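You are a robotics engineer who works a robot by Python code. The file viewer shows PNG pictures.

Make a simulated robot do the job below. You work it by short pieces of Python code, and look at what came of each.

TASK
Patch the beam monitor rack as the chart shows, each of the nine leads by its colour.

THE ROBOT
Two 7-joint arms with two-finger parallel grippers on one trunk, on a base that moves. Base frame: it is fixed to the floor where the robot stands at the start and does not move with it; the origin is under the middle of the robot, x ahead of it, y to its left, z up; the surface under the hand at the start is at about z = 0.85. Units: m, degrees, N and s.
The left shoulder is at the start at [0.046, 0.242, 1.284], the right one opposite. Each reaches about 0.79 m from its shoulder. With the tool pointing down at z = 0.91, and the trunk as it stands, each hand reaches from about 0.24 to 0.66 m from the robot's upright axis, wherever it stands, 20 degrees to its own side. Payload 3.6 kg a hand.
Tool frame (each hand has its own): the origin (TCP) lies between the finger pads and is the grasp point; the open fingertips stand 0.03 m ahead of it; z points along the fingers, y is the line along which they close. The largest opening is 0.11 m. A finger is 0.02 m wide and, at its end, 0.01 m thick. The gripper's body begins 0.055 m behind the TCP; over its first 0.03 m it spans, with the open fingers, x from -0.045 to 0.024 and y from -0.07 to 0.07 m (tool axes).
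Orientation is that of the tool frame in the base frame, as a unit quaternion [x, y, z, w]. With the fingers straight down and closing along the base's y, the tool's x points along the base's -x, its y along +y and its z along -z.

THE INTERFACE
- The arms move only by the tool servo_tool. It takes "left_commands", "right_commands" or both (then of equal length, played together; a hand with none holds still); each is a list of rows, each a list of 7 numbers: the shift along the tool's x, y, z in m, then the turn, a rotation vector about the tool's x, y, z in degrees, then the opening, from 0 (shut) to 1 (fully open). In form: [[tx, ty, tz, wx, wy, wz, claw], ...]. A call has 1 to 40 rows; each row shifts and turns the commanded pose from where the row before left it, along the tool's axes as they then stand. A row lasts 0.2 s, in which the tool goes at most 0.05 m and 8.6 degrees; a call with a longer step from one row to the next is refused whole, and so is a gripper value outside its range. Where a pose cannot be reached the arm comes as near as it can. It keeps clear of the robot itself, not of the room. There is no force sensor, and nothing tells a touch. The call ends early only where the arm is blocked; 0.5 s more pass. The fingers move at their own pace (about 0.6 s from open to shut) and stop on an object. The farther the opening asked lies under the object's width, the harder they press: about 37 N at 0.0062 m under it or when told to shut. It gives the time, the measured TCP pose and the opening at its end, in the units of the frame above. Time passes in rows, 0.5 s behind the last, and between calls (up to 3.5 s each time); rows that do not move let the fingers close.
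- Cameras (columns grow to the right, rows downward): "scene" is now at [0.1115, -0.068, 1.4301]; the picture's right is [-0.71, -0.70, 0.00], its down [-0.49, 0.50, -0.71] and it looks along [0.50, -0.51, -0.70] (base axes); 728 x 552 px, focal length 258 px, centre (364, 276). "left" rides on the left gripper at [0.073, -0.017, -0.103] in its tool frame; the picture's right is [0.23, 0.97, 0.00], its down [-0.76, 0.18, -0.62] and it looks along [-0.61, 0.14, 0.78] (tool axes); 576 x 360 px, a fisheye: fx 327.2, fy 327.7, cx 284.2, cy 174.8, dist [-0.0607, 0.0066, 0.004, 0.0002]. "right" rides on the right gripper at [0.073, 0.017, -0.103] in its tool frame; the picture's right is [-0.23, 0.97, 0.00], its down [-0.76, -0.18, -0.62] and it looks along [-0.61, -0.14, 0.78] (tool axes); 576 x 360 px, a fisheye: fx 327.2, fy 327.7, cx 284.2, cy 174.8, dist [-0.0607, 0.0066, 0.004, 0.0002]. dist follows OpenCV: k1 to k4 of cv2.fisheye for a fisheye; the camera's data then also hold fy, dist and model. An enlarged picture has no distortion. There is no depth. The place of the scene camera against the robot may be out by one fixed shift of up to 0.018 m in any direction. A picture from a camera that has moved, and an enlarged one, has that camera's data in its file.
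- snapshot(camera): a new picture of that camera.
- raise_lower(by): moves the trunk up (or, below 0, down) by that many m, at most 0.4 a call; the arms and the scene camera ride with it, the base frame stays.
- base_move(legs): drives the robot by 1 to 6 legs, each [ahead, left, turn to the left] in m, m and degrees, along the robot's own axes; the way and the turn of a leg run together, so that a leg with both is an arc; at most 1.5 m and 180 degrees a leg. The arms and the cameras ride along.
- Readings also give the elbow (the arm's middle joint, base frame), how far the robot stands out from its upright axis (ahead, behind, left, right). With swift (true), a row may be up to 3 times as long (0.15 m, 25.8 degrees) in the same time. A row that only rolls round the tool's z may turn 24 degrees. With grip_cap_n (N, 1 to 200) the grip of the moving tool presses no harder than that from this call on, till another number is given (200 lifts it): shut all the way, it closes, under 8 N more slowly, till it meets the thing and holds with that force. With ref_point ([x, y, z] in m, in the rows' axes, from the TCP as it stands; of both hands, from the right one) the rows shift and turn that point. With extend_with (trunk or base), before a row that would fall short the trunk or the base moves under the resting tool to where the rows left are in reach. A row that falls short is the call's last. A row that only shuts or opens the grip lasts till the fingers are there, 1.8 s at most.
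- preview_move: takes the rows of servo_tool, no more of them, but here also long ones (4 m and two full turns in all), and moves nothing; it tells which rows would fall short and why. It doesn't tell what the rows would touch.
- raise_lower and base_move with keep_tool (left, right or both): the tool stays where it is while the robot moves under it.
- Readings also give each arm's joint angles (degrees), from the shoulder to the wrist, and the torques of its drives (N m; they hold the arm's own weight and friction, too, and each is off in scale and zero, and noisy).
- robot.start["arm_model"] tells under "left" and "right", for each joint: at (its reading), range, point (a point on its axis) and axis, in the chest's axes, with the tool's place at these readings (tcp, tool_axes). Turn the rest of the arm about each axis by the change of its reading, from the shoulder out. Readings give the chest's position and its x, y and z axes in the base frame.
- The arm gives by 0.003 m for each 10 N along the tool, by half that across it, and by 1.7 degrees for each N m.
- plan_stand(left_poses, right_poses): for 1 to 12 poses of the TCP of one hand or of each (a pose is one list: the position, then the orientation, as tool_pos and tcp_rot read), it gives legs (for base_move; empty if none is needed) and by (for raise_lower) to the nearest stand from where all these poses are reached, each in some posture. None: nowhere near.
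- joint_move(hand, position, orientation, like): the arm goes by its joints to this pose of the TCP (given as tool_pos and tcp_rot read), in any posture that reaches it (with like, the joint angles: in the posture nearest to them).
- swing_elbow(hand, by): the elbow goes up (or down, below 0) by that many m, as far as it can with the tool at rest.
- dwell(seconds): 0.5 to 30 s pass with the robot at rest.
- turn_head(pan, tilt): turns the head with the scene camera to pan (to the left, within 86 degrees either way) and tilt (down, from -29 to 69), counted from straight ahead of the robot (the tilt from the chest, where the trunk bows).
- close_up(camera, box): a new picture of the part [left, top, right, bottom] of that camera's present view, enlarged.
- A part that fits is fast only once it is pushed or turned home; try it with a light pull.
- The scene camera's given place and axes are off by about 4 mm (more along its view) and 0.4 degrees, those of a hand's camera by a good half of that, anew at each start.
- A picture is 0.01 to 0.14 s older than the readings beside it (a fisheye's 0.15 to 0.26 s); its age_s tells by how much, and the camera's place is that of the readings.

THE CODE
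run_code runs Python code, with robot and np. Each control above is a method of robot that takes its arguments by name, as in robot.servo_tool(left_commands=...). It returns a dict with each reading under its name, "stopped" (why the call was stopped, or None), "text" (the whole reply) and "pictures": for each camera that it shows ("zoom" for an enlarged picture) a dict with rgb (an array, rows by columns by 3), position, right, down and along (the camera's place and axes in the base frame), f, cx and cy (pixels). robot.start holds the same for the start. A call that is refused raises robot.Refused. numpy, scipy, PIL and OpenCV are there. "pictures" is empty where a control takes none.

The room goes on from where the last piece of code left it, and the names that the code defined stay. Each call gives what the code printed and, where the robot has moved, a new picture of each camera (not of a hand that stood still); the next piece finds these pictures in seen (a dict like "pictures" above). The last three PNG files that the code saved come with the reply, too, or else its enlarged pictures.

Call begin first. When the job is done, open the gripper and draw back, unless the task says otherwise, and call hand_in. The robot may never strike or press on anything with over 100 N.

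Request:
begin()

```text
The code runs in /workdir/runs/start0.
time: 0.0
left_tool_pos: [0.344, -0.0534, 1.2113]
left_tcp_rot: [0.001, 1.0, 0.0, 0.0]
left_width: 0.1099
left_joint angles: [123.1, 4.1, -97.3, 99.0, -91.8, 97.6, -118.8]
left_joint torques: [13.53, 2.73, 4.06, -3.12, -0.12, -0.01, -0.01]
left_elbow: [0.3215, 0.2339, 1.4327]
right_tool_pos: [0.3638, -0.4462, 1.3034]
right_tcp_rot: [-0.001, 1.0, -0.001, 0.0]
right_width: 0.1099
right_joint angles: [4.2, 129.7, 5.6, 99.8, 163.9, -106.7, 44.9]
right_joint torques: [7.56, 10.63, 5.89, -3.76, -0.03, 0.05, -0.02]
right_elbow: [0.0751, -0.4813, 1.4862]
trunk travel left (down, up): [-0.399, 0.364]
robot x, y, heading: [-0.0012, -0.0009, 0.0]
stands out: [0.423, 0.273, 0.304, 0.552]
chest position: [0.0272, -0.0002, 1.2851]
chest axes: [[0.9973, 0.0, -0.0739], [0.0, 1.0, 0.0002], [0.0739, -0.0002, 0.9973]]
head pan, tilt: [-45.4, 44.7]
at 0 s; pictures: scene, right, left
```

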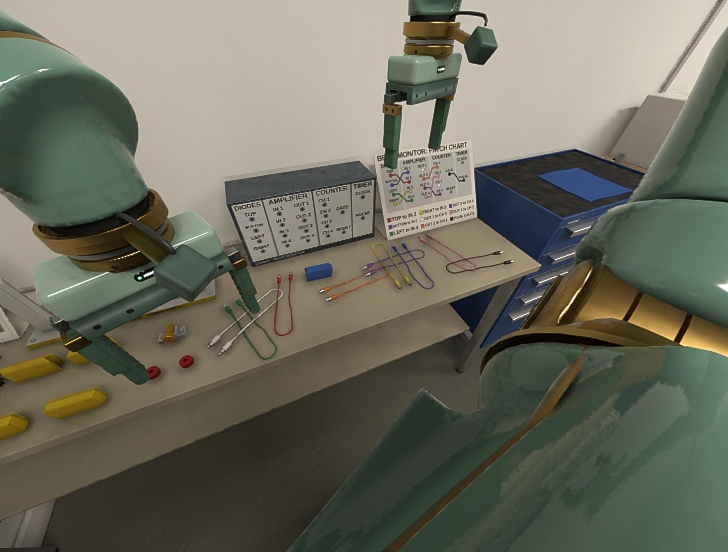

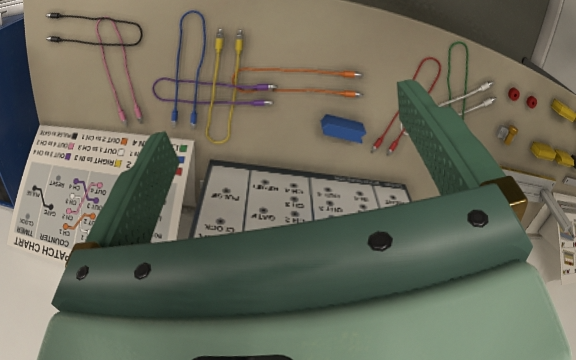

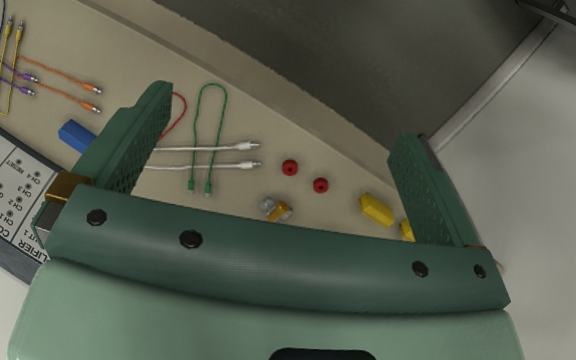

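```python
print(robot.start.keys())
print(robot.start['arm_model'])
for k,v in robot.start['pictures'].items():
    print(k,{a:b for a,b in v.items() if a!='rgb'})
robot.close_up(camera='scene',box=[370,135,490,245])
robot.close_up(camera='scene',box=[220,155,385,280])
robot.close_up(camera='scene',box=[195,220,525,380])
```

```text
dict_keys(['stopped', 'text', 'time', 'left_tool_pos', 'left_tcp_rot', 'left_width', 'left_joint angles', 'left_joint torques', 'left_elbow', 'right_tool_pos', 'right_tcp_rot', 'right_width', 'right_joint angles', 'right_joint torques', 'right_elbow', 'trunk travel left (down, up)', 'robot x, y, heading', 'stands out', 'chest position', 'chest axes', 'head pan, tilt', 'pictures', 'arm_model'])
{'left': {'at': [123.07, 4.08, -97.27, 99.02, -91.81, 97.59, -118.83], 'range': [[-66.0, 170.0], [-23.0, 147.0], [-147.0, 147.0], [2.0, 144.0], [-164.0, 164.0], [-164.0, 164.0], [-172.0, 172.0]], 'point': [[0.0195, 0.174, 0.0002], [0.0195, 0.242, 0.0002], [0.0977, 0.2487, 0.0511], [0.284, 0.2354, 0.1681], [0.3082, 0.1418, 0.1695], [0.3074, -0.0518, 0.1398], [0.3115, -0.0518, 0.0849]], 'axis': [[0.0, -1.0, 0.0002], [-0.5459, 0.0002, 0.8378], [-0.8357, -0.0713, -0.5445], [0.534, 0.1261, -0.836], [0.0043, 0.9884, 0.1518], [0.7193, 0.4177, 0.5552], [-0.0743, 0.0, 0.9972]], 'slides': [False, False, False, False, False, False, False], 'tcp': [0.3215, -0.0518, -0.0497], 'tool_axes': [[-0.9972, -0.0001, -0.0743], [-0.0001, 1.0, 0.0], [0.0743, 0.0, -0.9972]]}, 'right': {'at': [4.2, 129.7, 5.62, 99.78, 163.86, -106.67, 44.95], 'range': [[-66.0, 170.0], [-23.0, 147.0], [-147.0, 147.0], [2.0, 144.0], [-164.0, 164.0], [-164.0, 164.0], [-172.0, 172.0]], 'point': [[0.0195, -0.1734, 0.0003], [0.0195, -0.2414, 0.0003], [0.0151, -0.3134, 0.0599], [0.0336, -0.4796, 0.2034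], [0.1275, -0.4837, 0.226], [0.3195, -0.446, 0.2334], [0.3236, -0.446, 0.1786]], 'axis': [[0.0, -1.0, 0.0002], [-0.9973, 0.0, -0.0736], [-0.0471, -0.7693, 0.6372], [-0.1541, 0.6358, 0.7563], [0.9806, 0.1924, 0.0381], [0.6478, -0.6126, -0.4529], [0.0745, -0.0004, -0.9972]], 'slides': [False, False, False, False, False, False, False], 'tcp': [0.3337, -0.4461, 0.0439], 'tool_axes': [[-0.9972, -0.0009, -0.0745], [-0.0009, 1.0, -0.0005], [0.0745, -0.0004, -0.9972]]}}
scene {'position': array([ 0.1115, -0.068 ,  1.4301]), 'right': array([-7.120e-01, -7.022e-01,  1.000e-04]), 'down': array([-0.4946,  0.5014, -0.7099]), 'along': array([ 0.4984, -0.5055, -0.7043]), 'f': 257.7, 'cx': 364.0, 'cy': 276.0, 'age_s': 0.023}
right {'position': array([ 0.291 , -0.4284,  1.406 ]), 'right': array([2.263e-01, 9.741e-01, 5.000e-04]), 'down': array([ 0.7612, -0.1772,  0.6238]), 'along': array([ 0.6077, -0.1408, -0.7815]), 'f': 327.2, 'cx': 284.2, 'cy': 174.8, 'fy': 327.7, 'dist': array([-0.0607,  0.0066,  0.004 ,  0.0002]), 'model': 'fisheye', 'age_s': 0.201}
left {'position': array([ 0.2726, -0.0701,  1.3137]), 'right': array([-2.273e-01,  9.738e-01, -6.000e-04]), 'down': array([0.7606, 0.1779, 0.6244]), 'along': array([ 0.6081,  0.1414, -0.7811]), 'f': 327.2, 'cx': 284.2, 'cy': 174.8, 'fy': 327.7, 'dist': array([-0.0607,  0.0066,  0.004 ,  0.0002]), 'model': 'fisheye', 'age_s': 0.221}
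at 0 s; pictures: 002_zoom.png, 003_zoom.png, 004_zoom.png
```

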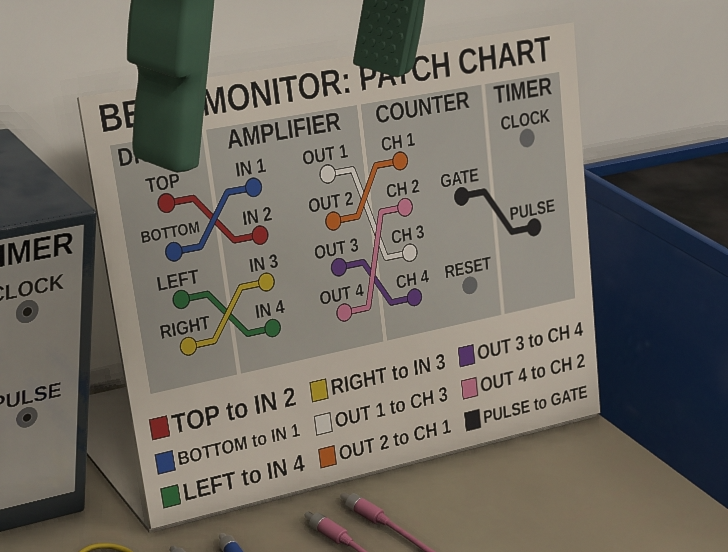

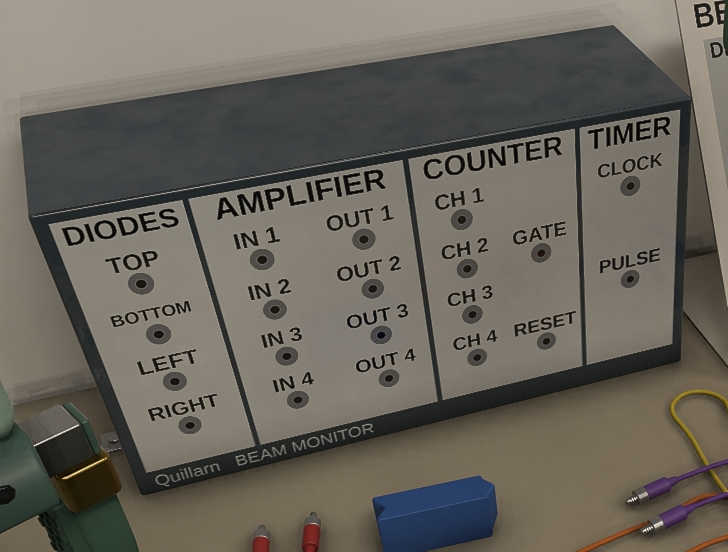

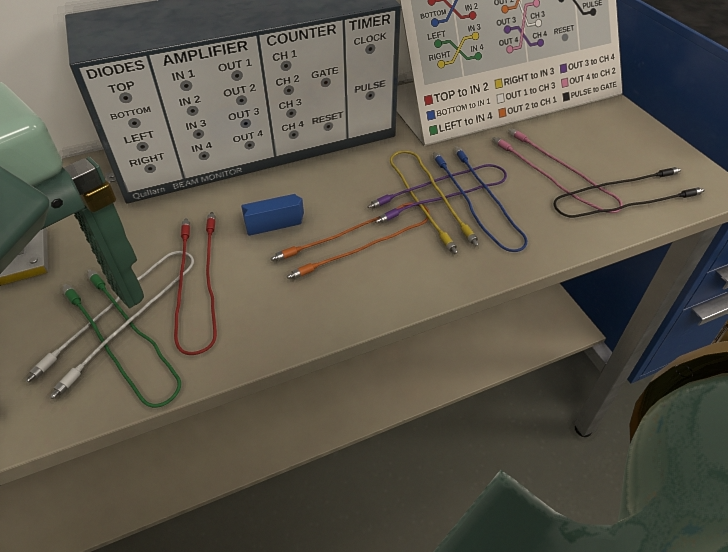

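```python
import cv2, time
from PIL import Image, ImageDraw
from scipy.spatial.transform import Rotation as Rot
np.set_printoptions(precision=4,suppress=True,linewidth=160)
def ray(p,u,v):
    if p.get('model')=='fisheye':
        K=np.array([[p['f'],0,p['cx']],[0,p['fy'],p['cy']],[0,0,1.]])
        x,y=cv2.fisheye.undistortPoints(np.array([[[u,v]]],float),K,np.array(p['dist'],float))[0,0]
    else:
        x=(u-p['cx'])/p['f']; y=(v-p['cy'])/p.get('fy',p['f'])
    d=x*np.array(p['right'])+y*np.array(p['down'])+np.array(p['along'])
    return np.array(p['position']),d/np.linalg.norm(d)
def onz(p,u,v,z=0.85):
    o,d=ray(p,u,v); return o+d*(z-o[2])/d[2]
def onplane(p,u,v,p0,n):
    o,d=ray(p,u,v); return o+d*np.dot(p0-o,n)/np.dot(d,n)
def proj(p,X):
    X=np.array(X)-p['position']
    c=np.array([X@p['right'],X@p['down'],X@p['along']])
    if p.get('model')=='fisheye':
        r=np.hypot(c[0],c[1]); th=np.arctan2(r,c[2]); k=p['dist']
        td=th*(1+k[0]*th**2+k[1]*th**4+k[2]*th**6+k[3]*th**8)
        return np.array([p['cx']+p['f']*td*c[0]/r,p['cy']+p['fy']*td*c[1]/r])
    return np.array([p['cx']+p['f']*c[0]/c[2],p['cy']+p.get('fy',p['f'])*c[1]/c[2]])
def tri(rays):
    A=np.zeros((3,3));b=np.zeros(3)
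    for o,d in rays:
        M=np.eye(3)-np.outer(d,d);A+=M;b+=M@o
    X=np.linalg.solve(A,b)
    return X,[float(np.linalg.norm(np.cross(X-o,d))) for o,d in rays]
S=robot.start['pictures']['scene']
for n,(u,v) in dict(rackBL=(252,267),rackBR=(374,237),edge1=(540,267),edge0=(0,457),edge2=(300,350),corner=(480,224),white=(212,346),black=(511,262),blue=(318,274),chartL=(388,241),chartR=(478,222)).items():
    print(n,onz(S,u,v))
print(robot.start['text'])
import os; print(os.listdir('.'))
```

```text
rackBL [ 0.8159 -0.2539  0.85  ]
rackBR [ 0.6418 -0.6595  0.85  ]
edge1 [ 0.1366 -0.924   0.85  ]
edge0 [0.6693 0.3363 0.85  ]
edge2 [ 0.4521 -0.1875  0.85  ]
corner [ 0.3987 -1.0222  0.85  ]
white [ 0.6184 -0.039   0.85  ]
black [ 0.2153 -0.8813  0.85  ]
blue [ 0.6339 -0.3868  0.85  ]
chartL [ 0.588  -0.6778  0.85  ]
chartR [ 0.4113 -1.03    0.85  ]
time: 0.0
left_tool_pos: [0.344, -0.0534, 1.2113]
left_tcp_rot: [0.001, 1.0, 0.0, 0.0]
left_width: 0.1099
left_joint angles: [123.1, 4.1, -97.3, 99.0, -91.8, 97.6, -118.8]
left_joint torques: [13.53, 2.73, 4.06, -3.12, -0.12, -0.01, -0.01]
left_elbow: [0.3215, 0.2339, 1.4327]
right_tool_pos: [0.3638, -0.4462, 1.3034]
right_tcp_rot: [-0.001, 1.0, -0.001, 0.0]
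right_width: 0.1099
right_joint angles: [4.2, 129.7, 5.6, 99.8, 163.9, -106.7, 44.9]
right_joint torques: [7.56, 10.63, 5.89, -3.76, -0.03, 0.05, -0.02]
right_elbow: [0.0751, -0.4813, 1.4862]
trunk travel left (down, up): [-0.399, 0.364]
robot x, y, heading: [-0.0012, -0.0009, 0.0]
stands out: [0.423, 0.273, 0.304, 0.552]
chest position: [0.0272, -0.0002, 1.2851]
chest axes: [[0.9973, 0.0, -0.0739], [0.0, 1.0, 0.0002], [0.0739, -0.0002, 0.9973]]
head pan, tilt: [-45.4, 44.7]
['now.json', '.link', '.new', '.mark', '.shown', 'printed.txt', 'pics']
at 0 s; pictures: none, as the robot has not moved
```

```python
robot.close_up(camera='right',box=[130,0,380,160])
robot.close_up(camera='right',box=[20,0,200,140])
robot.close_up(camera='left',box=[140,70,300,210])
```

```text
at 0 s; pictures: 005_zoom.png, 006_zoom.png, 007_zoom.png
```

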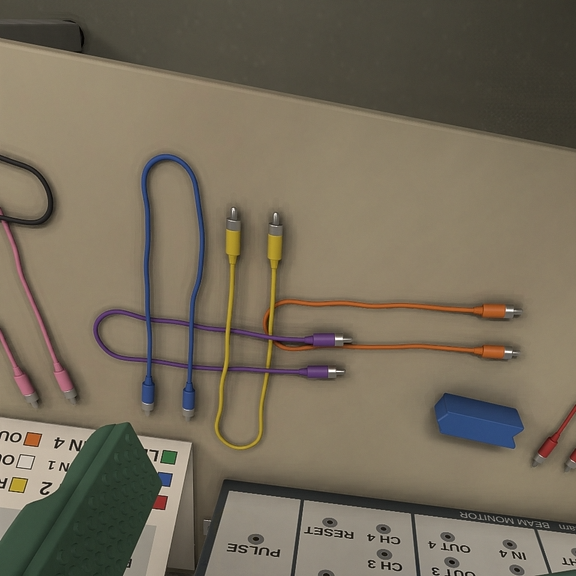

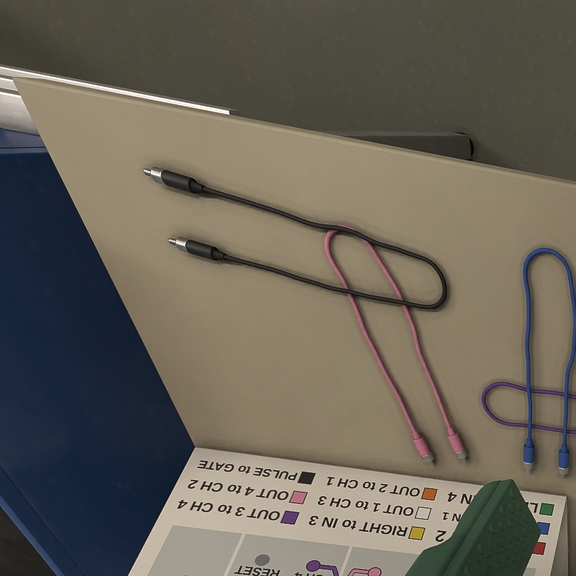

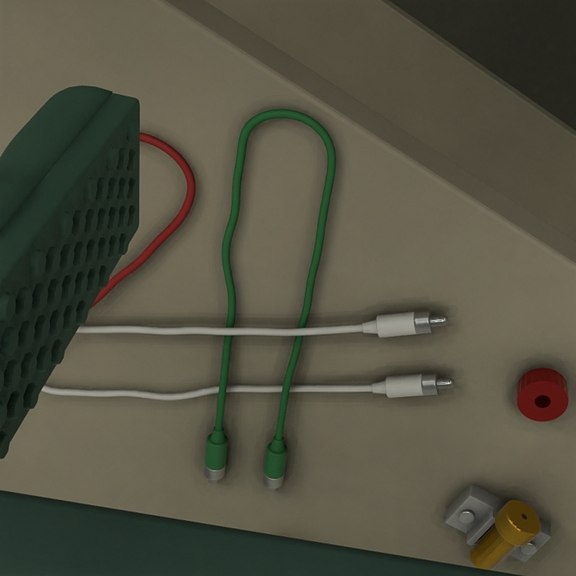

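```python
r=robot.base_move(legs=[[0,0,-23.0]])
print(r['text'])
r=robot.turn_head(pan=-12,tilt=40)
print(r['text'])
```

```text
time: 1.9
left_tool_pos: [0.296, -0.1834, 1.2127]
left_tcp_rot: [0.2, 0.98, 0.0, 0.0]
left_width: 0.1099
left_joint angles: [123.1, 4.0, -97.3, 99.0, -91.8, 97.6, -118.9]
left_joint torques: [13.93, 3.15, 4.11, -2.84, -0.14, 0.02, -0.03]
left_elbow: [0.3894, 0.0901, 1.4305]
right_tool_pos: [0.1588, -0.5542, 1.304]
right_tcp_rot: [0.2, 0.98, 0.0, 0.0]
right_width: 0.1099
right_joint angles: [4.2, 129.8, 5.6, 99.7, 164.0, -106.7, 44.9]
right_joint torques: [7.29, 11.44, 5.73, -3.88, -0.01, 0.02, 0.0]
right_elbow: [-0.117, -0.4712, 1.486]
trunk travel left (down, up): [-0.399, 0.364]
robot x, y, heading: [-0.0037, 0.0014, -23.3]
stands out: [0.422, 0.306, 0.303, 0.552]
chest position: [0.0256, -0.0108, 1.2858]
chest axes: [[0.9174, -0.3912, -0.0737], [0.3923, 0.9198, 0.0004], [0.0677, -0.0293, 0.9973]]
head pan, tilt: [-45.4, 44.7]
time: 3.3
left_tool_pos: [0.2964, -0.1831, 1.2126]
left_tcp_rot: [0.2, 0.98, 0.0, 0.0]
left_width: 0.1099
left_joint angles: [123.1, 4.1, -97.3, 99.0, -91.8, 97.6, -118.9]
left_joint torques: [13.63, 2.65, 4.07, -2.86, -0.13, 0.01, -0.05]
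left_elbow: [0.3894, 0.0901, 1.4305]
right_tool_pos: [0.1592, -0.553, 1.3041]
right_tcp_rot: [0.2, 0.98, 0.0, 0.0]
right_width: 0.1099
right_joint angles: [4.2, 129.8, 5.6, 99.7, 164.0, -106.7, 44.9]
right_joint torques: [7.59, 10.7, 5.75, -3.94, -0.02, 0.03, 0.01]
right_elbow: [-0.1173, -0.4689, 1.4867]
trunk travel left (down, up): [-0.399, 0.364]
robot x, y, heading: [-0.0036, 0.0014, -23.3]
stands out: [0.423, 0.306, 0.304, 0.552]
chest position: [0.026, -0.0106, 1.2858]
chest axes: [[0.9175, -0.3907, -0.0739], [0.3918, 0.92, 0.0002], [0.0679, -0.0292, 0.9973]]
head pan, tilt: [-12.0, 40.0]
at 3 s; pictures: scene, right, left
```

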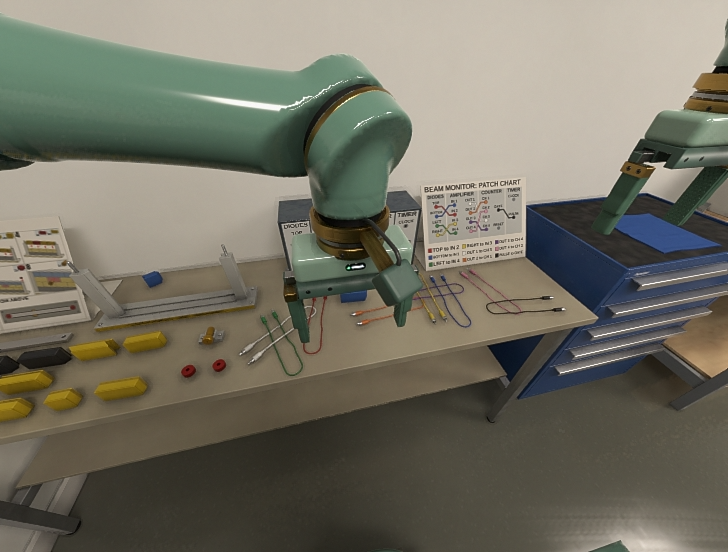

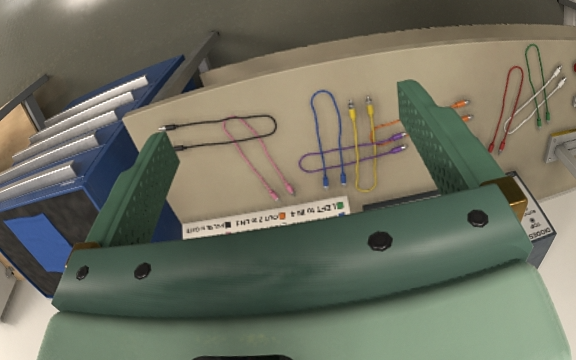

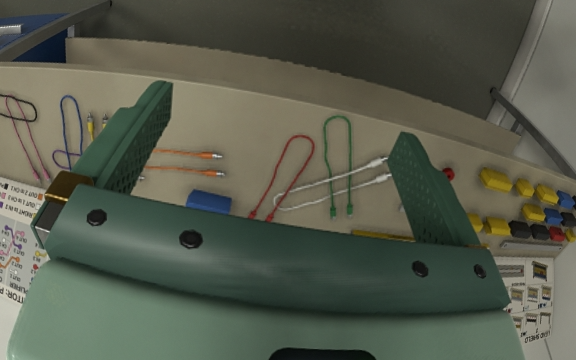

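```python
HD=np.radians(-23.2)
RW=Rot.from_euler('z',HD).as_matrix()   # bench -> base
def W(p): return RW@np.array(p,float)
def B(p): return RW.T@np.array(p,float)
last=r
def upd(r):
    global last
    last=r
    if r.get('stopped'): print('STOPPED:',r['stopped'])
    return r
def pose(h,r=None):
    r=r or last
    return np.array(r[h+'_tool_pos']),Rot.from_quat(r[h+'_tcp_rot']).as_matrix()
AM=robot.start['arm_model']
def fk(h,q,full=False):
    m=AM[h]; R=np.eye(3); t=np.zeros(3); pts=[];axs=[]
    for i in range(7):
        p=np.array(m['point'][i]);a=np.array(m['axis'][i]);a=a/np.linalg.norm(a)
        pts.append(R@p+t);axs.append(R@a)
        Ri=Rot.from_rotvec(a*np.radians(q[i]-m['at'][i])).as_matrix()
        t=t+R@(p-Ri@p); R=R@Ri
    P=R@np.array(m['tcp'])+t; RR=R@np.array(m['tool_axes']).T
    return (P,RR,np.array(pts),np.array(axs)) if full else (P,RR)
def chest(r=None):
    r=r or last
    return np.array(r['chest position']),np.array(r['chest axes']).T
def ik(h,P,R,q0,ch=None,it=80,margin=4):
    cp,cR=ch or chest()
    P=cR.T@(P-cp);R=cR.T@R
    rg=np.array(AM[h]['range']);q=np.array(q0,float)
    for k in range(it):
        p,RR,pts,axs=fk(h,q,True)
        e=np.r_[P-p,0.3*Rot.from_matrix(R@RR.T).as_rotvec()]
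        if np.linalg.norm(e)<2e-4: break
        J=np.r_[np.cross(axs,p-pts).T,0.3*axs.T]
        dq=J.T@np.linalg.solve(J@J.T+1e-4*np.eye(6),e)
        dq*=min(1,0.3/np.abs(dq).max())
        q=np.clip(q+np.degrees(dq),rg[:,0]+margin,rg[:,1]-margin)
    return q,np.linalg.norm(e)
def ori(psi,th,cfg='A',roll=0):
    # plug heading psi (bench frame), tilt th from vertical; A: camera on the tip's side
    ps,t=np.radians([psi,th]); d=np.array([np.cos(ps),np.sin(ps),0]);ez=np.array([0,0,1.])
    z=np.sin(t)*d-np.cos(t)*ez; x=np.cos(t)*d+np.sin(t)*ez
    if cfg=='B': x=-x
    R=np.c_[x,np.cross(z,x),z]
    return RW@Rot.from_rotvec(d*np.radians(roll)).as_matrix()@R
for h in ['left','right']:
    cp,cR=chest(); p,R=fk(h,last[h+'_joint angles'])
    print(h,cp+cR@p,pose(h)[0],B(pose(h)[0]),np.degrees(Rot.from_matrix((cR@R).T@pose(h)[1]).magnitude()))
print(last['left_tool_pos'],last['left_tcp_rot'])
rng=np.random.default_rng(0)
def sols(h,P,R,n=40,ch=None):
    rg=np.array(AM[h]['range']);out=[]
    for i in range(n):
        q,e=ik(h,P,R,rng.uniform(rg[:,0],rg[:,1]),ch)
        if e<1e-3: out.append(q)
    return out
for cfg,th in (('A',45),('B',25)):
  print(cfg)
  for q in sols('right',W([0.70,-0.2,0.98]),ori(0,th,cfg),14):
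    cp,cR=chest(); print(q.round(0),B(cp+cR@fk('right',q,True)[2][3]))
```

```text
left [ 0.2976 -0.1823  1.2126] [ 0.2964 -0.1831  1.2126] [ 0.3446 -0.0515  1.2126] 0.048707228727999236
right [ 0.1604 -0.5526  1.3054] [ 0.1592 -0.553   1.3041] [ 0.3642 -0.4456  1.3041] 0.05018841046803378
[0.2964, -0.1831, 1.2126] [0.2, 0.98, 0.0, 0.0]
A
[  48.  -12.   13.   61.    5.  -67. -168.] [ 0.2787 -0.1813  1.081 ]
[  69.   24.  -76.   61. -160.   56.   36.] [ 0.3194 -0.3432  1.1658]
[  69.   24.  -76.   61. -160.   56.   36.] [ 0.3194 -0.3432  1.1658]
[  69.   24.  -76.   61. -160.   56.   36.] [ 0.3194 -0.3432  1.1658]
[  61.   21.  -58.   61.   43.  -62. -123.] [ 0.3073 -0.3295  1.1325]
[  99.   14. -143.   61. -129.   27.   83.] [ 0.3559 -0.2993  1.2874]
[  69.   24.  -76.   61. -160.   56.   36.] [ 0.3194 -0.3432  1.1658]
B
[  95.    7. -143.   37.  -66.   45. -167.] [ 0.3604 -0.2595  1.2662]
[ 64.   0. -13.  37.  32. -84.  33.] [ 0.3322 -0.2342  1.1525]
[ 64.  -5.   3.  37.  18. -84.  27.] [ 0.3304 -0.2139  1.1514]
[  95.  -15.  143.   37. -119.  -44.   -2.] [ 0.3545 -0.1778  1.2662]
at 3 s; pictures: none, as the robot has not moved
```

```python
def rows_to(P0,R0,P1,R1,claw,step=0.035,ang=7.5,n=None):
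    rv=Rot.from_matrix(R0.T@R1).as_rotvec()
    if n is None: n=max(1,int(np.ceil(max(np.linalg.norm(P1-P0)/step,np.degrees(np.linalg.norm(rv))/ang))))
    rows=[];R=R0.copy();dR=Rot.from_rotvec(rv/n).as_matrix()
    for i in range(n):
        rows.append([*(R.T@((P1-P0)/n)),*np.degrees(rv/n),claw]); R=R@dR
    return [[float(x) for x in r] for r in rows]
CL={'left':1.0,'right':1.0}
def run(h,rows,**kw):
    for i in range(0,len(rows),40):
        r=upd(robot.servo_tool(**{h+'_commands':rows[i:i+40]},**kw))
        if r['stopped']: break
    return r
def path(h,wps,claw=None,step=0.035,ang=7.5,quiet=False,**kw):
    # wps: list of (bench pos, base rot)
    if claw is not None: CL[h]=claw
    P,R=pose(h);rows=[]
    for p,Rn in wps:
        Pn=W(p); Rn=R if Rn is None else Rn
        rows+=rows_to(P,R,Pn,Rn,CL[h],step,ang);P,R=Pn,Rn
    r=run(h,rows,**kw)
    p,RR=pose(h)
    if not quiet: print(h,'at',B(p),'err mm',(B(p-P)*1e3).round(1),'deg %.2f'%np.degrees(Rot.from_matrix(RR.T@R).magnitude()),'w',r[h+'_width'],'q',r[h+'_joint angles'])
    return r
def go(h,p,R=None,**kw): return path(h,[(p,R)],**kw)
r=go('left',[0.36,0.33,1.2])
print(r['text'])
r=upd(robot.turn_head(pan=0,tilt=69))
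```

```text
left at [0.3591 0.3307 1.1986] err mm [-0.9  0.7 -1.4] deg 0.23 w 0.1099 q [137.9, 70.3, -119.3, 122.0, -109.4, 114.0, -169.1]
time: 5.9
left_tool_pos: [0.4603, 0.1625, 1.1986]
left_tcp_rot: [0.2, 0.98, -0.002, 0.0]
left_width: 0.1099
left_joint angles: [137.9, 70.3, -119.3, 122.0, -109.4, 114.0, -169.1]
left_joint torques: [10.2, -6.83, 3.7, -2.29, -0.19, 0.08, -0.09]
left_elbow: [0.3416, 0.4262, 1.3649]
right_tool_pos: [0.1593, -0.5525, 1.3043]
right_tcp_rot: [0.2, 0.98, 0.0, 0.0]
right_width: 0.1099
right_joint angles: [4.2, 129.7, 5.6, 99.7, 164.0, -106.7, 44.9]
right_joint torques: [7.36, 11.36, 5.72, -3.55, -0.1, 0.07, 0.03]
right_elbow: [-0.1173, -0.4689, 1.4867]
left joints allow a turn about the tool's z of: [0.0, -350.0]
trunk travel left (down, up): [-0.399, 0.364]
robot x, y, heading: [-0.0037, 0.0014, -23.3]
stands out: [0.422, 0.306, 0.599, 0.551]
chest position: [0.0256, -0.0108, 1.2859]
chest axes: [[0.9175, -0.3908, -0.0738], [0.3919, 0.92, -0.0002], [0.068, -0.0288, 0.9973]]
head pan, tilt: [-12.0, 40.0]
at 7 s; pictures: scene, left
```

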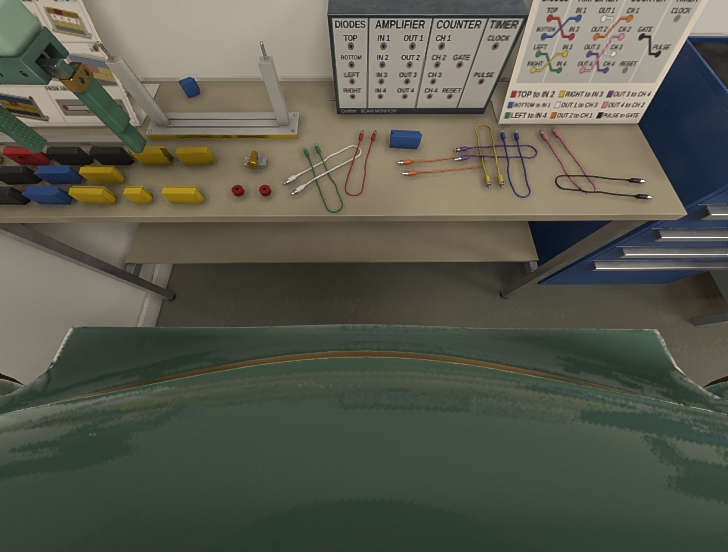

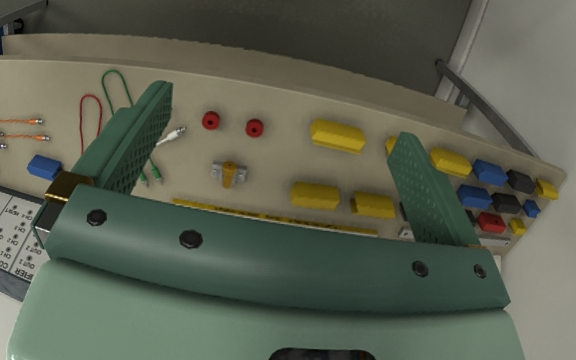

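```python
def projN(p,X):
    X=np.asarray(X)-p['position']
    c=np.stack([X@p['right'],X@p['down'],X@p['along']],-1)
    if p.get('model')=='fisheye':
        r=np.hypot(c[...,0],c[...,1])+1e-12; th=np.arctan2(r,c[...,2]); k=p['dist']
        td=th*(1+k[0]*th**2+k[1]*th**4+k[2]*th**6+k[3]*th**8)
        return np.stack([p['cx']+p['f']*td*c[...,0]/r,p['cy']+p['fy']*td*c[...,1]/r],-1)
    z=np.where(c[...,2]>1e-6,c[...,2],1e-6)
    return np.stack([p['cx']+p['f']*c[...,0]/z,p['cy']+p.get('fy',p['f'])*c[...,1]/z],-1)
def topdown(pics,a0,a1,l0,l1,z=0.855,res=0.0008,grid=0.05,name='top.png'):
    if isinstance(pics,dict): pics=[pics]
    A=np.arange(a1,a0,-res);L=np.arange(l1,l0,-res)
    LL,AA=np.meshgrid(L,A); X=np.stack([AA,LL,np.full_like(AA,z)],-1)@RW.T
    out=np.zeros(AA.shape+(3,),np.uint8)
    for p in pics:
        uv=projN(p,X).astype(np.float32);H,Wd=p['rgb'].shape[:2]
        im=cv2.remap(np.ascontiguousarray(p['rgb']),uv[...,0],uv[...,1],cv2.INTER_CUBIC)
        m=(uv[...,0]>0)&(uv[...,0]<Wd-1)&(uv[...,1]>0)&(uv[...,1]<H-1)
        out[m]=im[m]
    im=Image.fromarray(out);d=ImageDraw.Draw(im,'RGBA')
    for a in np.arange(np.ceil(a0/grid)*grid,a1,grid):
        y=(a1-a)/res;d.line([0,y,len(L),y],fill=(0,255,255,60));d.text((2,y),'%.2f'%a,fill=(255,255,0,255))
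    for l in np.arange(np.ceil(l0/grid)*grid,l1,grid):
        x=(l1-l)/res;d.line([x,0,x,len(A)],fill=(0,255,255,60));d.text((x+2,2),'%.2f'%l,fill=(255,255,0,255))
    if name: im.save(name)
    return im
def zoom(cam,box): return robot.close_up(camera=cam,box=[float(b) for b in box])['pictures']['zoom']
upd(robot.turn_head(pan=-12,tilt=40))
s=robot.snapshot(camera='scene')['pictures']['scene']
def zoomat(cam,p,Xb,half):
    u,v=projN(p,W(Xb));H,Wd=p['rgb'].shape[:2]
    hx=half;hy=half*H/Wd if cam=='scene' else half
    u=min(max(u,hx),Wd-hx);v=min(max(v,hy),H-hy)
    return zoom(cam,[u-hx,v-hy,u+hx,v+hy])
zs=[zoomat('scene',s,[0.65,l,0.85],100) for l in (0.15,-0.2,-0.6)]
topdown(zs,0.46,0.92,-0.85,0.35,res=0.0008)
zr1=zoomat('scene',s,[0.85,-0.135,0.95],80)
Image.fromarray(zr1['rgb']).save('rack1.png')
print({a:b for a,b in zr1.items() if a!='rgb'})
```

```text
{'position': array([ 0.1227, -0.0749,  1.4382]), 'right': array([-0.5755, -0.8178,  0.    ]), 'down': array([-0.5259,  0.37  , -0.7658]), 'along': array([ 0.6263, -0.4407, -0.6431]), 'f': 1172.5, 'cx': 410.9, 'cy': 393.6, 'age_s': 0.04}
at 9 s; pictures: scene, top.png, rack1.png
```

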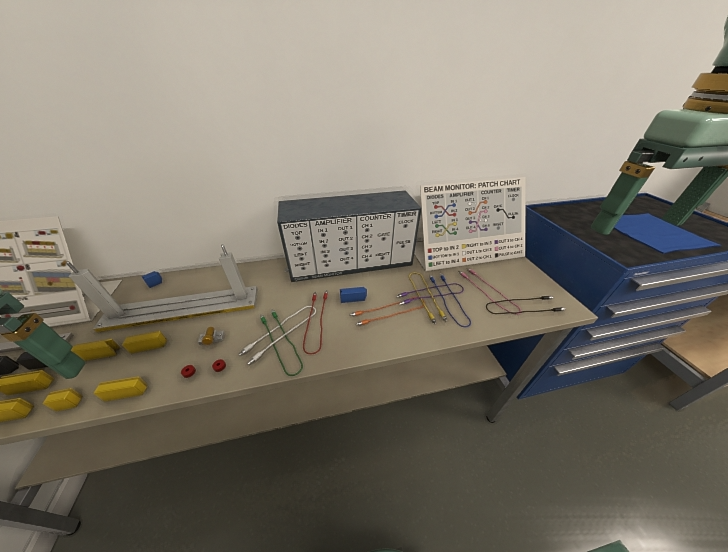

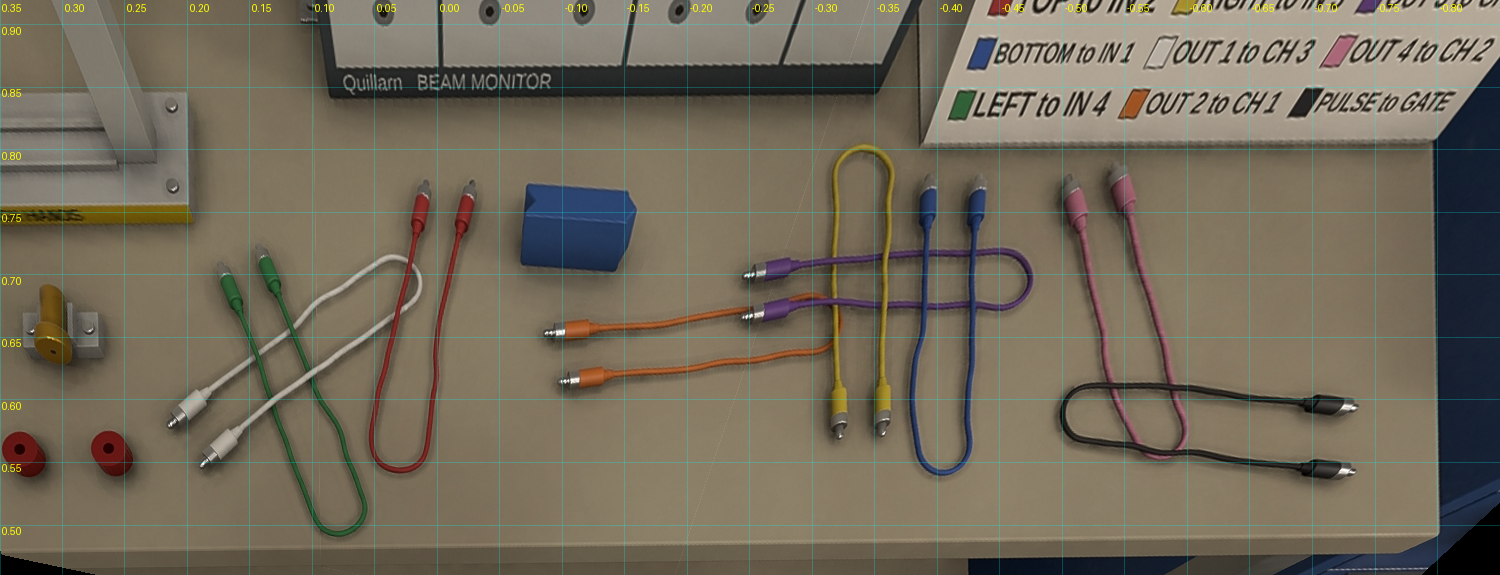

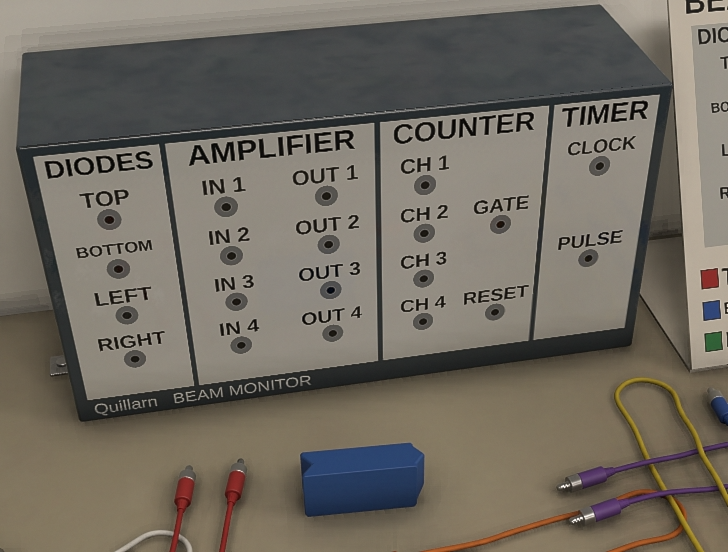

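```python
r=upd(robot.base_move(legs=[[0.12,0,0]]));print(r['text'])
def sweep(h,cfg,th,q0,pos):
    for sg in (1,-1):
        q=np.array(q0,float)
        for psi in range(0,200*sg,10*sg):
            q,e=ikc(h,W(pos),ori(psi,th,cfg),q)
            if psi%45==0 or e>2e-3 or psi%60==0: print(cfg,th,psi,q.round(0),'%.3f'%e)
            if e>2e-3: break
def ikc(h,P,R,q0,ch=None,it=60):
    # ik with a pull away from joint limits in the null space
    cp,cR=ch or chest()
    P=cR.T@(P-cp);R=cR.T@R
    rg=np.array(AM[h]['range']);q=np.array(q0,float);mid=rg.mean(1);hw=(rg[:,1]-rg[:,0])/2
    for k in range(it):
        p,RR,pts,axs=fk(h,q,True)
        e=np.r_[P-p,0.3*Rot.from_matrix(R@RR.T).as_rotvec()]
        J=np.r_[np.cross(axs,p-pts).T,0.3*axs.T]
        Jp=J.T@np.linalg.inv(J@J.T+1e-5*np.eye(6))
        g=-((q-mid)/hw)**5*0.15*(k<it-15)
        dq=Jp@e+(np.eye(7)-Jp@J)@g
        dq*=min(1,0.2/max(1e-9,np.abs(dq).max()))
        q=np.clip(q+np.degrees(dq),rg[:,0]+3,rg[:,1]-3)
    return q,np.linalg.norm(e)
sweep('right','A',45,[69,24,-76,61,-160,56,36],[0.65,-0.25,0.88])
print()
sweep('right','A',45,[61,21,-58,61,43,-62,-123],[0.65,-0.25,0.88])
print()
sweep('right','B',30,[64,0,-13,37,32,-84,33],[0.65,-0.25,0.88])
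```

```text
time: 10.6
left_tool_pos: [0.5724, 0.1135, 1.1982]
left_tcp_rot: [0.2, 0.98, 0.0, 0.0]
left_width: 0.1099
left_joint angles: [137.9, 70.2, -119.4, 122.0, -109.5, 114.1, -169.1]
left_joint torques: [9.82, -6.03, 4.24, -1.82, -0.14, -0.06, -0.01]
left_elbow: [0.4522, 0.378, 1.3631]
right_tool_pos: [0.274, -0.6016, 1.3051]
right_tcp_rot: [0.199, 0.98, 0.0, -0.001]
right_width: 0.1099
right_joint angles: [4.2, 129.8, 5.6, 99.7, 164.0, -106.7, 44.9]
right_joint torques: [8.11, 10.35, 5.6, -3.59, -0.09, 0.08, 0.0]
right_elbow: [-0.0053, -0.5211, 1.4855]
trunk travel left (down, up): [-0.399, 0.364]
robot x, y, heading: [0.1148, -0.0481, -22.9]
stands out: [0.422, 0.31, 0.599, 0.551]
chest position: [0.137, -0.0591, 1.2856]
chest axes: [[0.9182, -0.3892, -0.0733], [0.3902, 0.9207, 0.0], [0.0675, -0.0286, 0.9973]]
head pan, tilt: [-12.1, 40.0]
A 45 0 [  86.   39. -132.  101. -161.   57.  101.] 0.150
A 45 0 [  86.   39. -132.  101. -161.   57.  101.] 0.150

A 45 0 [ 38.  45. -64.  98.  25. -62. -97.] 0.000
A 45 60 [ 65.  51. -97.  76. -58.  30. -79.] 0.000
A 45 90 [  58.   38.  -75.   50.  -79.   77. -121.] 0.000
A 45 110 [  67.   21.  -88.   16.  -83.  105. -159.] 0.005
A 45 0 [ 38.  45. -64.  98.  25. -62. -97.] 0.000
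A 45 -60 [  32.   11.  -38.   77.   19. -117.  -51.] 0.000
A 45 -90 [  41.   -5.  -19.   52.    9. -127.  -31.] 0.000
A 45 -120 [  64.   -6.  -31.   11.   36. -125.    1.] 0.023

B 30 0 [ 20.  17. -16.  94.  38. -89.  44.] 0.000
B 30 60 [ 36.  37. -37.  78.  88. -77. -22.] 0.000
B 30 90 [ 44.  30. -36.  61. 103. -97. -52.] 0.000
B 30 120 [  55.   21.  -38.   38.  107. -115.  -79.] 0.000
B 30 140 [  69.    8.  -23.    5.   80. -115. -110.] 0.007
B 30 0 [ 20.  17. -16.  94.  38. -89.  44.] 0.000
B 30 -60 [  28.   -0.  -13.   79.   14. -113.  107.] 0.000
B 30 -90 [  38.  -13.    5.   62.   -4. -118.  129.] 0.000
B 30 -120 [  56.  -20.   42.   39.  -35. -112.  151.] 0.004
at 11 s; pictures: scene, right, left
```

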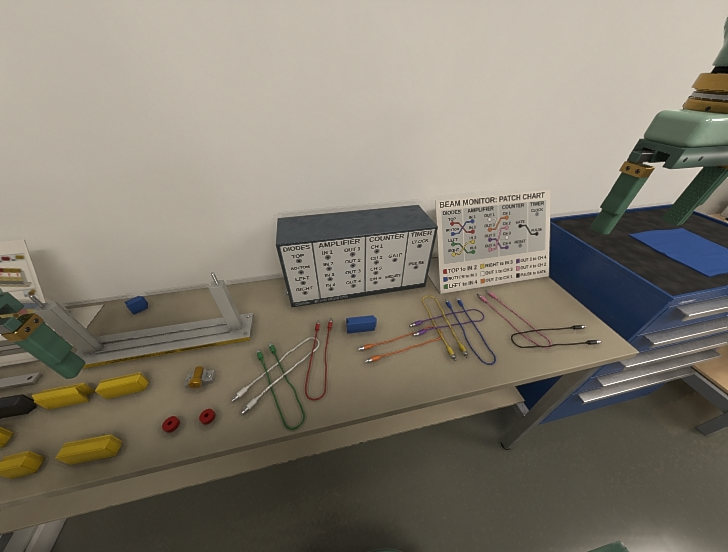

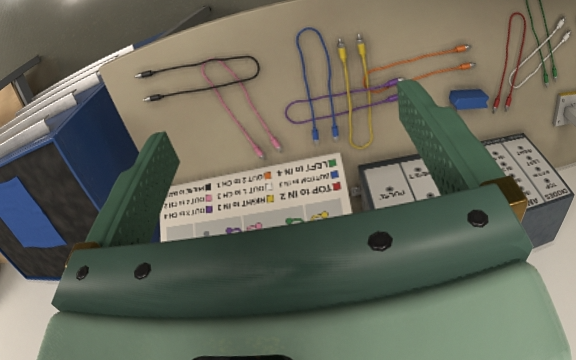

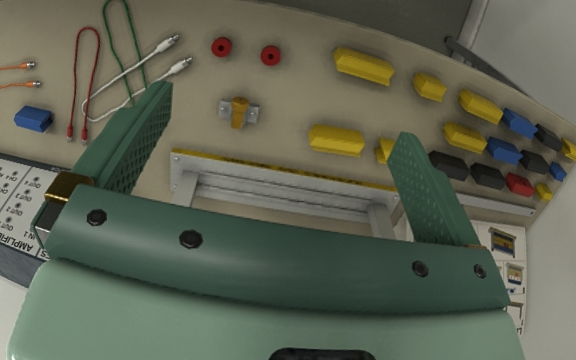

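```python
def jmove(h,p,R,q0):
    q,e=ikc(h,W(p),R,q0); print('like',q.round(0),'%.4f'%e)
    r=upd(robot.joint_move(hand=h,position=[float(x) for x in W(p)],orientation=[float(x) for x in Rot.from_matrix(R).as_quat()],like=[float(x) for x in q]))
    print(h,B(pose(h)[0]),r[h+'_joint angles']); return r
r=jmove('right',[0.62,-0.26,1.10],ori(0,45),[38,45,-64,98,25,-62,-97])
print(r['text'])
```

```text
like [ 58.  60. -59. 127.  64. -93. -90.] 0.0000
right [ 0.6207 -0.26    1.0998] [58.2, 59.4, -58.0, 127.3, 64.5, -94.2, -89.4]
time: 13.4
left_tool_pos: [0.5728, 0.1132, 1.1979]
left_tcp_rot: [0.2, 0.98, 0.0, 0.0]
left_width: 0.1099
left_joint angles: [138.1, 70.2, -119.3, 122.0, -109.5, 114.4, -169.2]
left_joint torques: [9.72, -5.93, 3.98, -1.88, -0.12, 0.03, -0.04]
left_elbow: [0.4581, 0.3776, 1.3607]
right_tool_pos: [0.4681, -0.4835, 1.0998]
right_tcp_rot: [0.905, -0.187, 0.374, 0.08]
right_width: 0.1099
right_joint angles: [58.2, 59.4, -58.0, 127.3, 64.5, -94.2, -89.4]
right_joint torques: [11.18, 4.66, 7.36, 1.45, -0.64, 0.1, 0.01]
right_elbow: [0.1036, -0.5831, 1.1912]
trunk travel left (down, up): [-0.399, 0.364]
robot x, y, heading: [0.1146, -0.0481, -22.9]
stands out: [0.525, 0.31, 0.599, 0.57]
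chest position: [0.138, -0.0584, 1.2843]
chest axes: [[0.9181, -0.3891, -0.0748], [0.3902, 0.9207, 0.0001], [0.0688, -0.0293, 0.9972]]
head pan, tilt: [-12.1, 40.0]
at 13 s; pictures: scene, right
```

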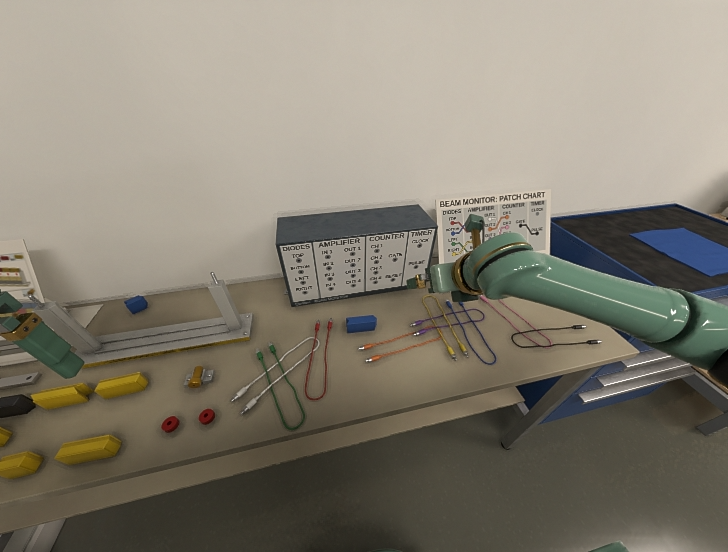

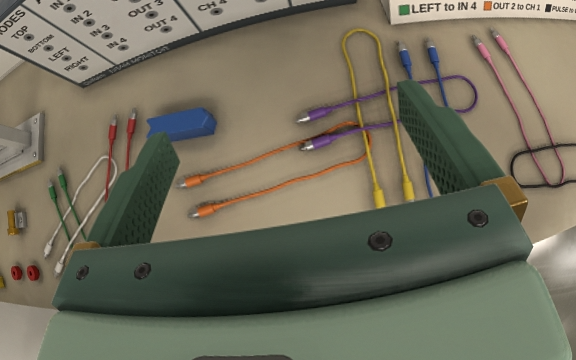

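```python
px=dict(TOP=(109,219),BOTTOM=(118,269),LEFT=(127,315),RIGHT=(135,358),IN1=(226,207),IN2=(231,256),IN3=(236,301),IN4=(241,344),OUT1=(326,196),OUT2=(328,244),OUT3=(330,290),OUT4=(333,333),CH1=(425,185),CH2=(424,233),CH3=(423,279),CH4=(423,321),GATE=(500,224),RESET=(494,312),CLOCK=(599,166),PULSE=(588,258))
J0={k:B(onplane(zr1,u,v,W([0.848,0,0]),W([1,0,0]))) for k,(u,v) in px.items()}
for k,v in J0.items(): print(k,v)
r=go('right',[0.70,-0.14,1.03],ori(0,85))
p=robot.snapshot(camera='right')['pictures']['right']
z=zoomat('right',p,J0['OUT3'],100)
print({a:b for a,b in z.items() if a!='rgb'}); print({a:b for a,b in p.items() if a!='rgb'})
```

```text
TOP [0.848  0.0376 1.0216]
BOTTOM [0.848  0.038  0.9814]
LEFT [0.848  0.0379 0.9419]
RIGHT [0.848  0.0381 0.9028]
IN1 [ 0.848  -0.0407  1.0212]
IN2 [ 0.848  -0.0402  0.9815]
IN3 [ 0.848  -0.04    0.9427]
IN4 [ 0.848  -0.0399  0.9034]
OUT1 [ 0.848  -0.1096  1.0214]
OUT2 [ 0.848  -0.1092  0.9823]
OUT3 [ 0.848  -0.1089  0.9424]
OUT4 [ 0.848  -0.1094  0.9028]
CH1 [ 0.848  -0.1797  1.0216]
CH2 [ 0.848  -0.1793  0.9823]
CH3 [ 0.848  -0.1788  0.9423]
CH4 [ 0.848  -0.1791  0.9034]
GATE [ 0.848  -0.2361  0.9826]
RESET [ 0.848  -0.2353  0.9035]
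CLOCK [ 0.848  -0.3077  1.0219]
PULSE [ 0.848  -0.3074  0.9433]
right at [ 0.6993 -0.1407  1.0305] err mm [-0.7 -0.7  0.5] deg 0.45 w 0.1099 q [44.5, 32.8, -70.1, 101.3, -16.9, -72.6, -69.6]
{'position': array([ 0.4929, -0.3851,  1.1109]), 'right': array([-0.3951, -0.8886, -0.2331]), 'down': array([-0.5633,  0.4349, -0.7026]), 'along': array([ 0.7257, -0.1462, -0.6723]), 'f': 829.6, 'cx': 333.8, 'cy': 421.6, 'age_s': 0.197}
{'position': array([ 0.4929, -0.3851,  1.1109]), 'right': array([-0.3951, -0.8886, -0.2331]), 'down': array([-0.5633,  0.4349, -0.7026]), 'along': array([ 0.7257, -0.1462, -0.6723]), 'f': 327.2, 'cx': 284.2, 'cy': 174.8, 'fy': 327.7, 'dist': array([-0.0607,  0.0066,  0.004 ,  0.0002]), 'model': 'fisheye', 'age_s': 0.197}
at 15 s; pictures: scene, right, 027_zoom.png
```

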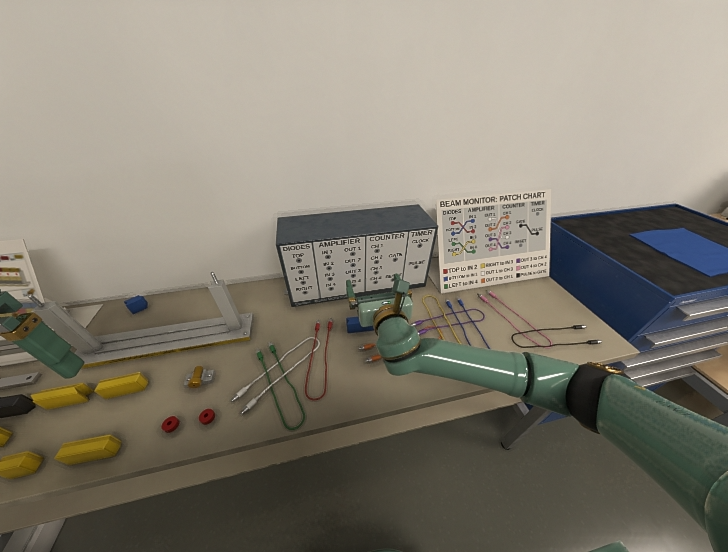

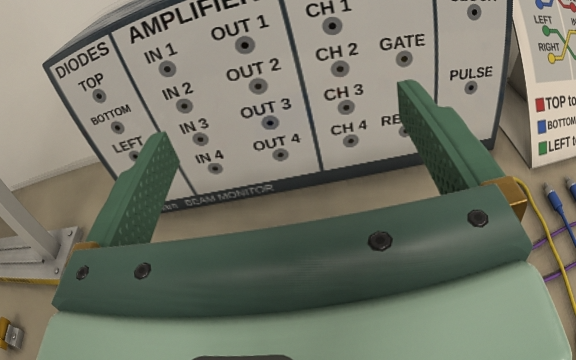

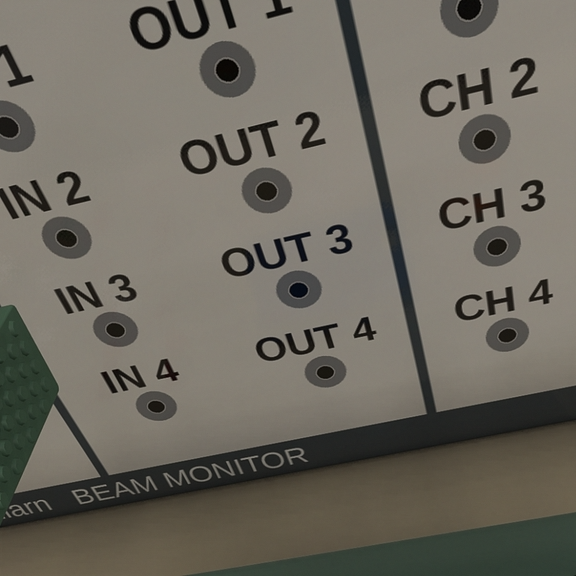

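```python
from scipy import ndimage as ndi
def rect_panel(p,c,half=0.012,res=0.0002):
    g=np.arange(-half,half+1e-9,res)
    LL,ZZ=np.meshgrid(c[1]-g,c[2]-g)
    X=np.stack([np.full_like(LL,c[0]),LL,ZZ],-1)@RW.T
    uv=projN(p,X).astype(np.float32);H,Wd=p['rgb'].shape[:2]
    ok=(uv[...,0].min()>0)&(uv[...,0].max()<Wd-1)&(uv[...,1].min()>0)&(uv[...,1].max()<H-1)
    return cv2.remap(np.ascontiguousarray(p['rgb']),uv[...,0],uv[...,1],cv2.INTER_CUBIC),g,ok
def find_jack(p,c,half=0.012):
    res=0.0002
    im,g,ok=rect_panel(p,c,half,res)
    if not ok: return None
    G=im.astype(float).mean(2)
    r=np.hypot(*np.meshgrid(np.arange(-42,43),np.arange(-42,43)))*res
    T=np.where(r<0.003,0.1,np.where(r<0.007,0.6,1.0)).astype(np.float32)
    M=cv2.matchTemplate(cv2.copyMakeBorder(G.astype(np.float32),20,20,20,20,cv2.BORDER_REPLICATE),T,cv2.TM_CCOEFF_NORMED)
    i,j=np.unravel_index(M.argmax(),M.shape);sc=M.max()
    if sc<0.8: return None
    i+=22;j+=22
    yy,xx=np.mgrid[:G.shape[0],:G.shape[1]]
    for it in range(2):
        rr=np.hypot(yy-i,xx-j)*res
        lo=np.median(G[rr<0.0018]);hi=np.median(G[(rr>0.0045)&(rr<0.006)])
        w=np.clip((hi-G)/(hi-lo),0.2,0.8)-0.2; w*=rr<0.0045
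        i=(w*yy).sum()/w.sum();j=(w*xx).sum()/w.sum()
    Xb=np.array([c[0],c[1]-(g[0]+j*res),c[2]-(g[0]+i*res)])
    return Xb,sc,np.sqrt(w.sum()/0.6/np.pi)*res
views=[]
def survey(h,JJ,keys=None):
    p=robot.snapshot(camera=h)['pictures'][h]
    obs={}
    zs=[zoom(h,b) for b in ([20,0,220,200],[150,0,350,200],[280,0,480,200])]
    for k,c in JJ.items():
        if keys and k not in keys: continue
        best=None
        for z in zs:
            f=find_jack(z,c)
            if f and (best is None or f[1]>best[1]): best=f
        if best: obs[k]=best
    views.append(dict(h=h,p={a:b for a,b in p.items() if a!='rgb'},obs=obs,pose=pose(h)))
    print({k:((v[0]-JJ[k])[1:]*1e3).round(1).tolist() for k,v in obs.items()})
    return obs
o=survey('right',J0); print({k:(round(v[1],2),round(v[2]*1e3,2)) for k,v in o.items()})
for p_,R_ in [([0.72,-0.0,1.03],ori(0,85)),([0.72,-0.27,1.03],ori(0,85)),([0.75,-0.2,1.0],ori(0,65,roll=25))]:
    go('right',p_,R_); survey('right',J0)
```

```text
{}
{}
right at [0.7206 0.0005 1.0292] err mm [ 0.6  0.5 -0.8] deg 0.23 w 0.1099 q [48.3, 7.7, -72.2, 81.0, -18.7, -77.8, -70.8]
{'TOP': [-0.3, 3.9], 'BOTTOM': [-0.8, 4.1], 'LEFT': [-0.8, 3.4], 'RIGHT': [-1.0, 2.5], 'IN1': [-0.9, 4.9], 'IN3': [-1.8, 3.7], 'IN4': [-1.9, 3.1], 'OUT1': [-1.2, 5.2], 'OUT2': [-1.7, 4.7]}
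right at [ 0.7183 -0.2712  1.0309] err mm [-1.7 -1.2  0.9] deg 0.19 w 0.1099 q [45.7, 50.0, -69.4, 99.8, -22.5, -55.7, -62.7]
{'BOTTOM': [-3.4, 4.1]}
right at [ 0.7512 -0.1992  1.0001] err mm [1.2 0.8 0.1] deg 0.50 w 0.1099 q [54.5, 41.5, -72.2, 91.8, 7.1, -44.1, -66.0]
{'GATE': [-4.9, 5.9]}
at 20 s; pictures: scene, right, 045_zoom.png, 046_zoom.png, 047_zoom.png
```

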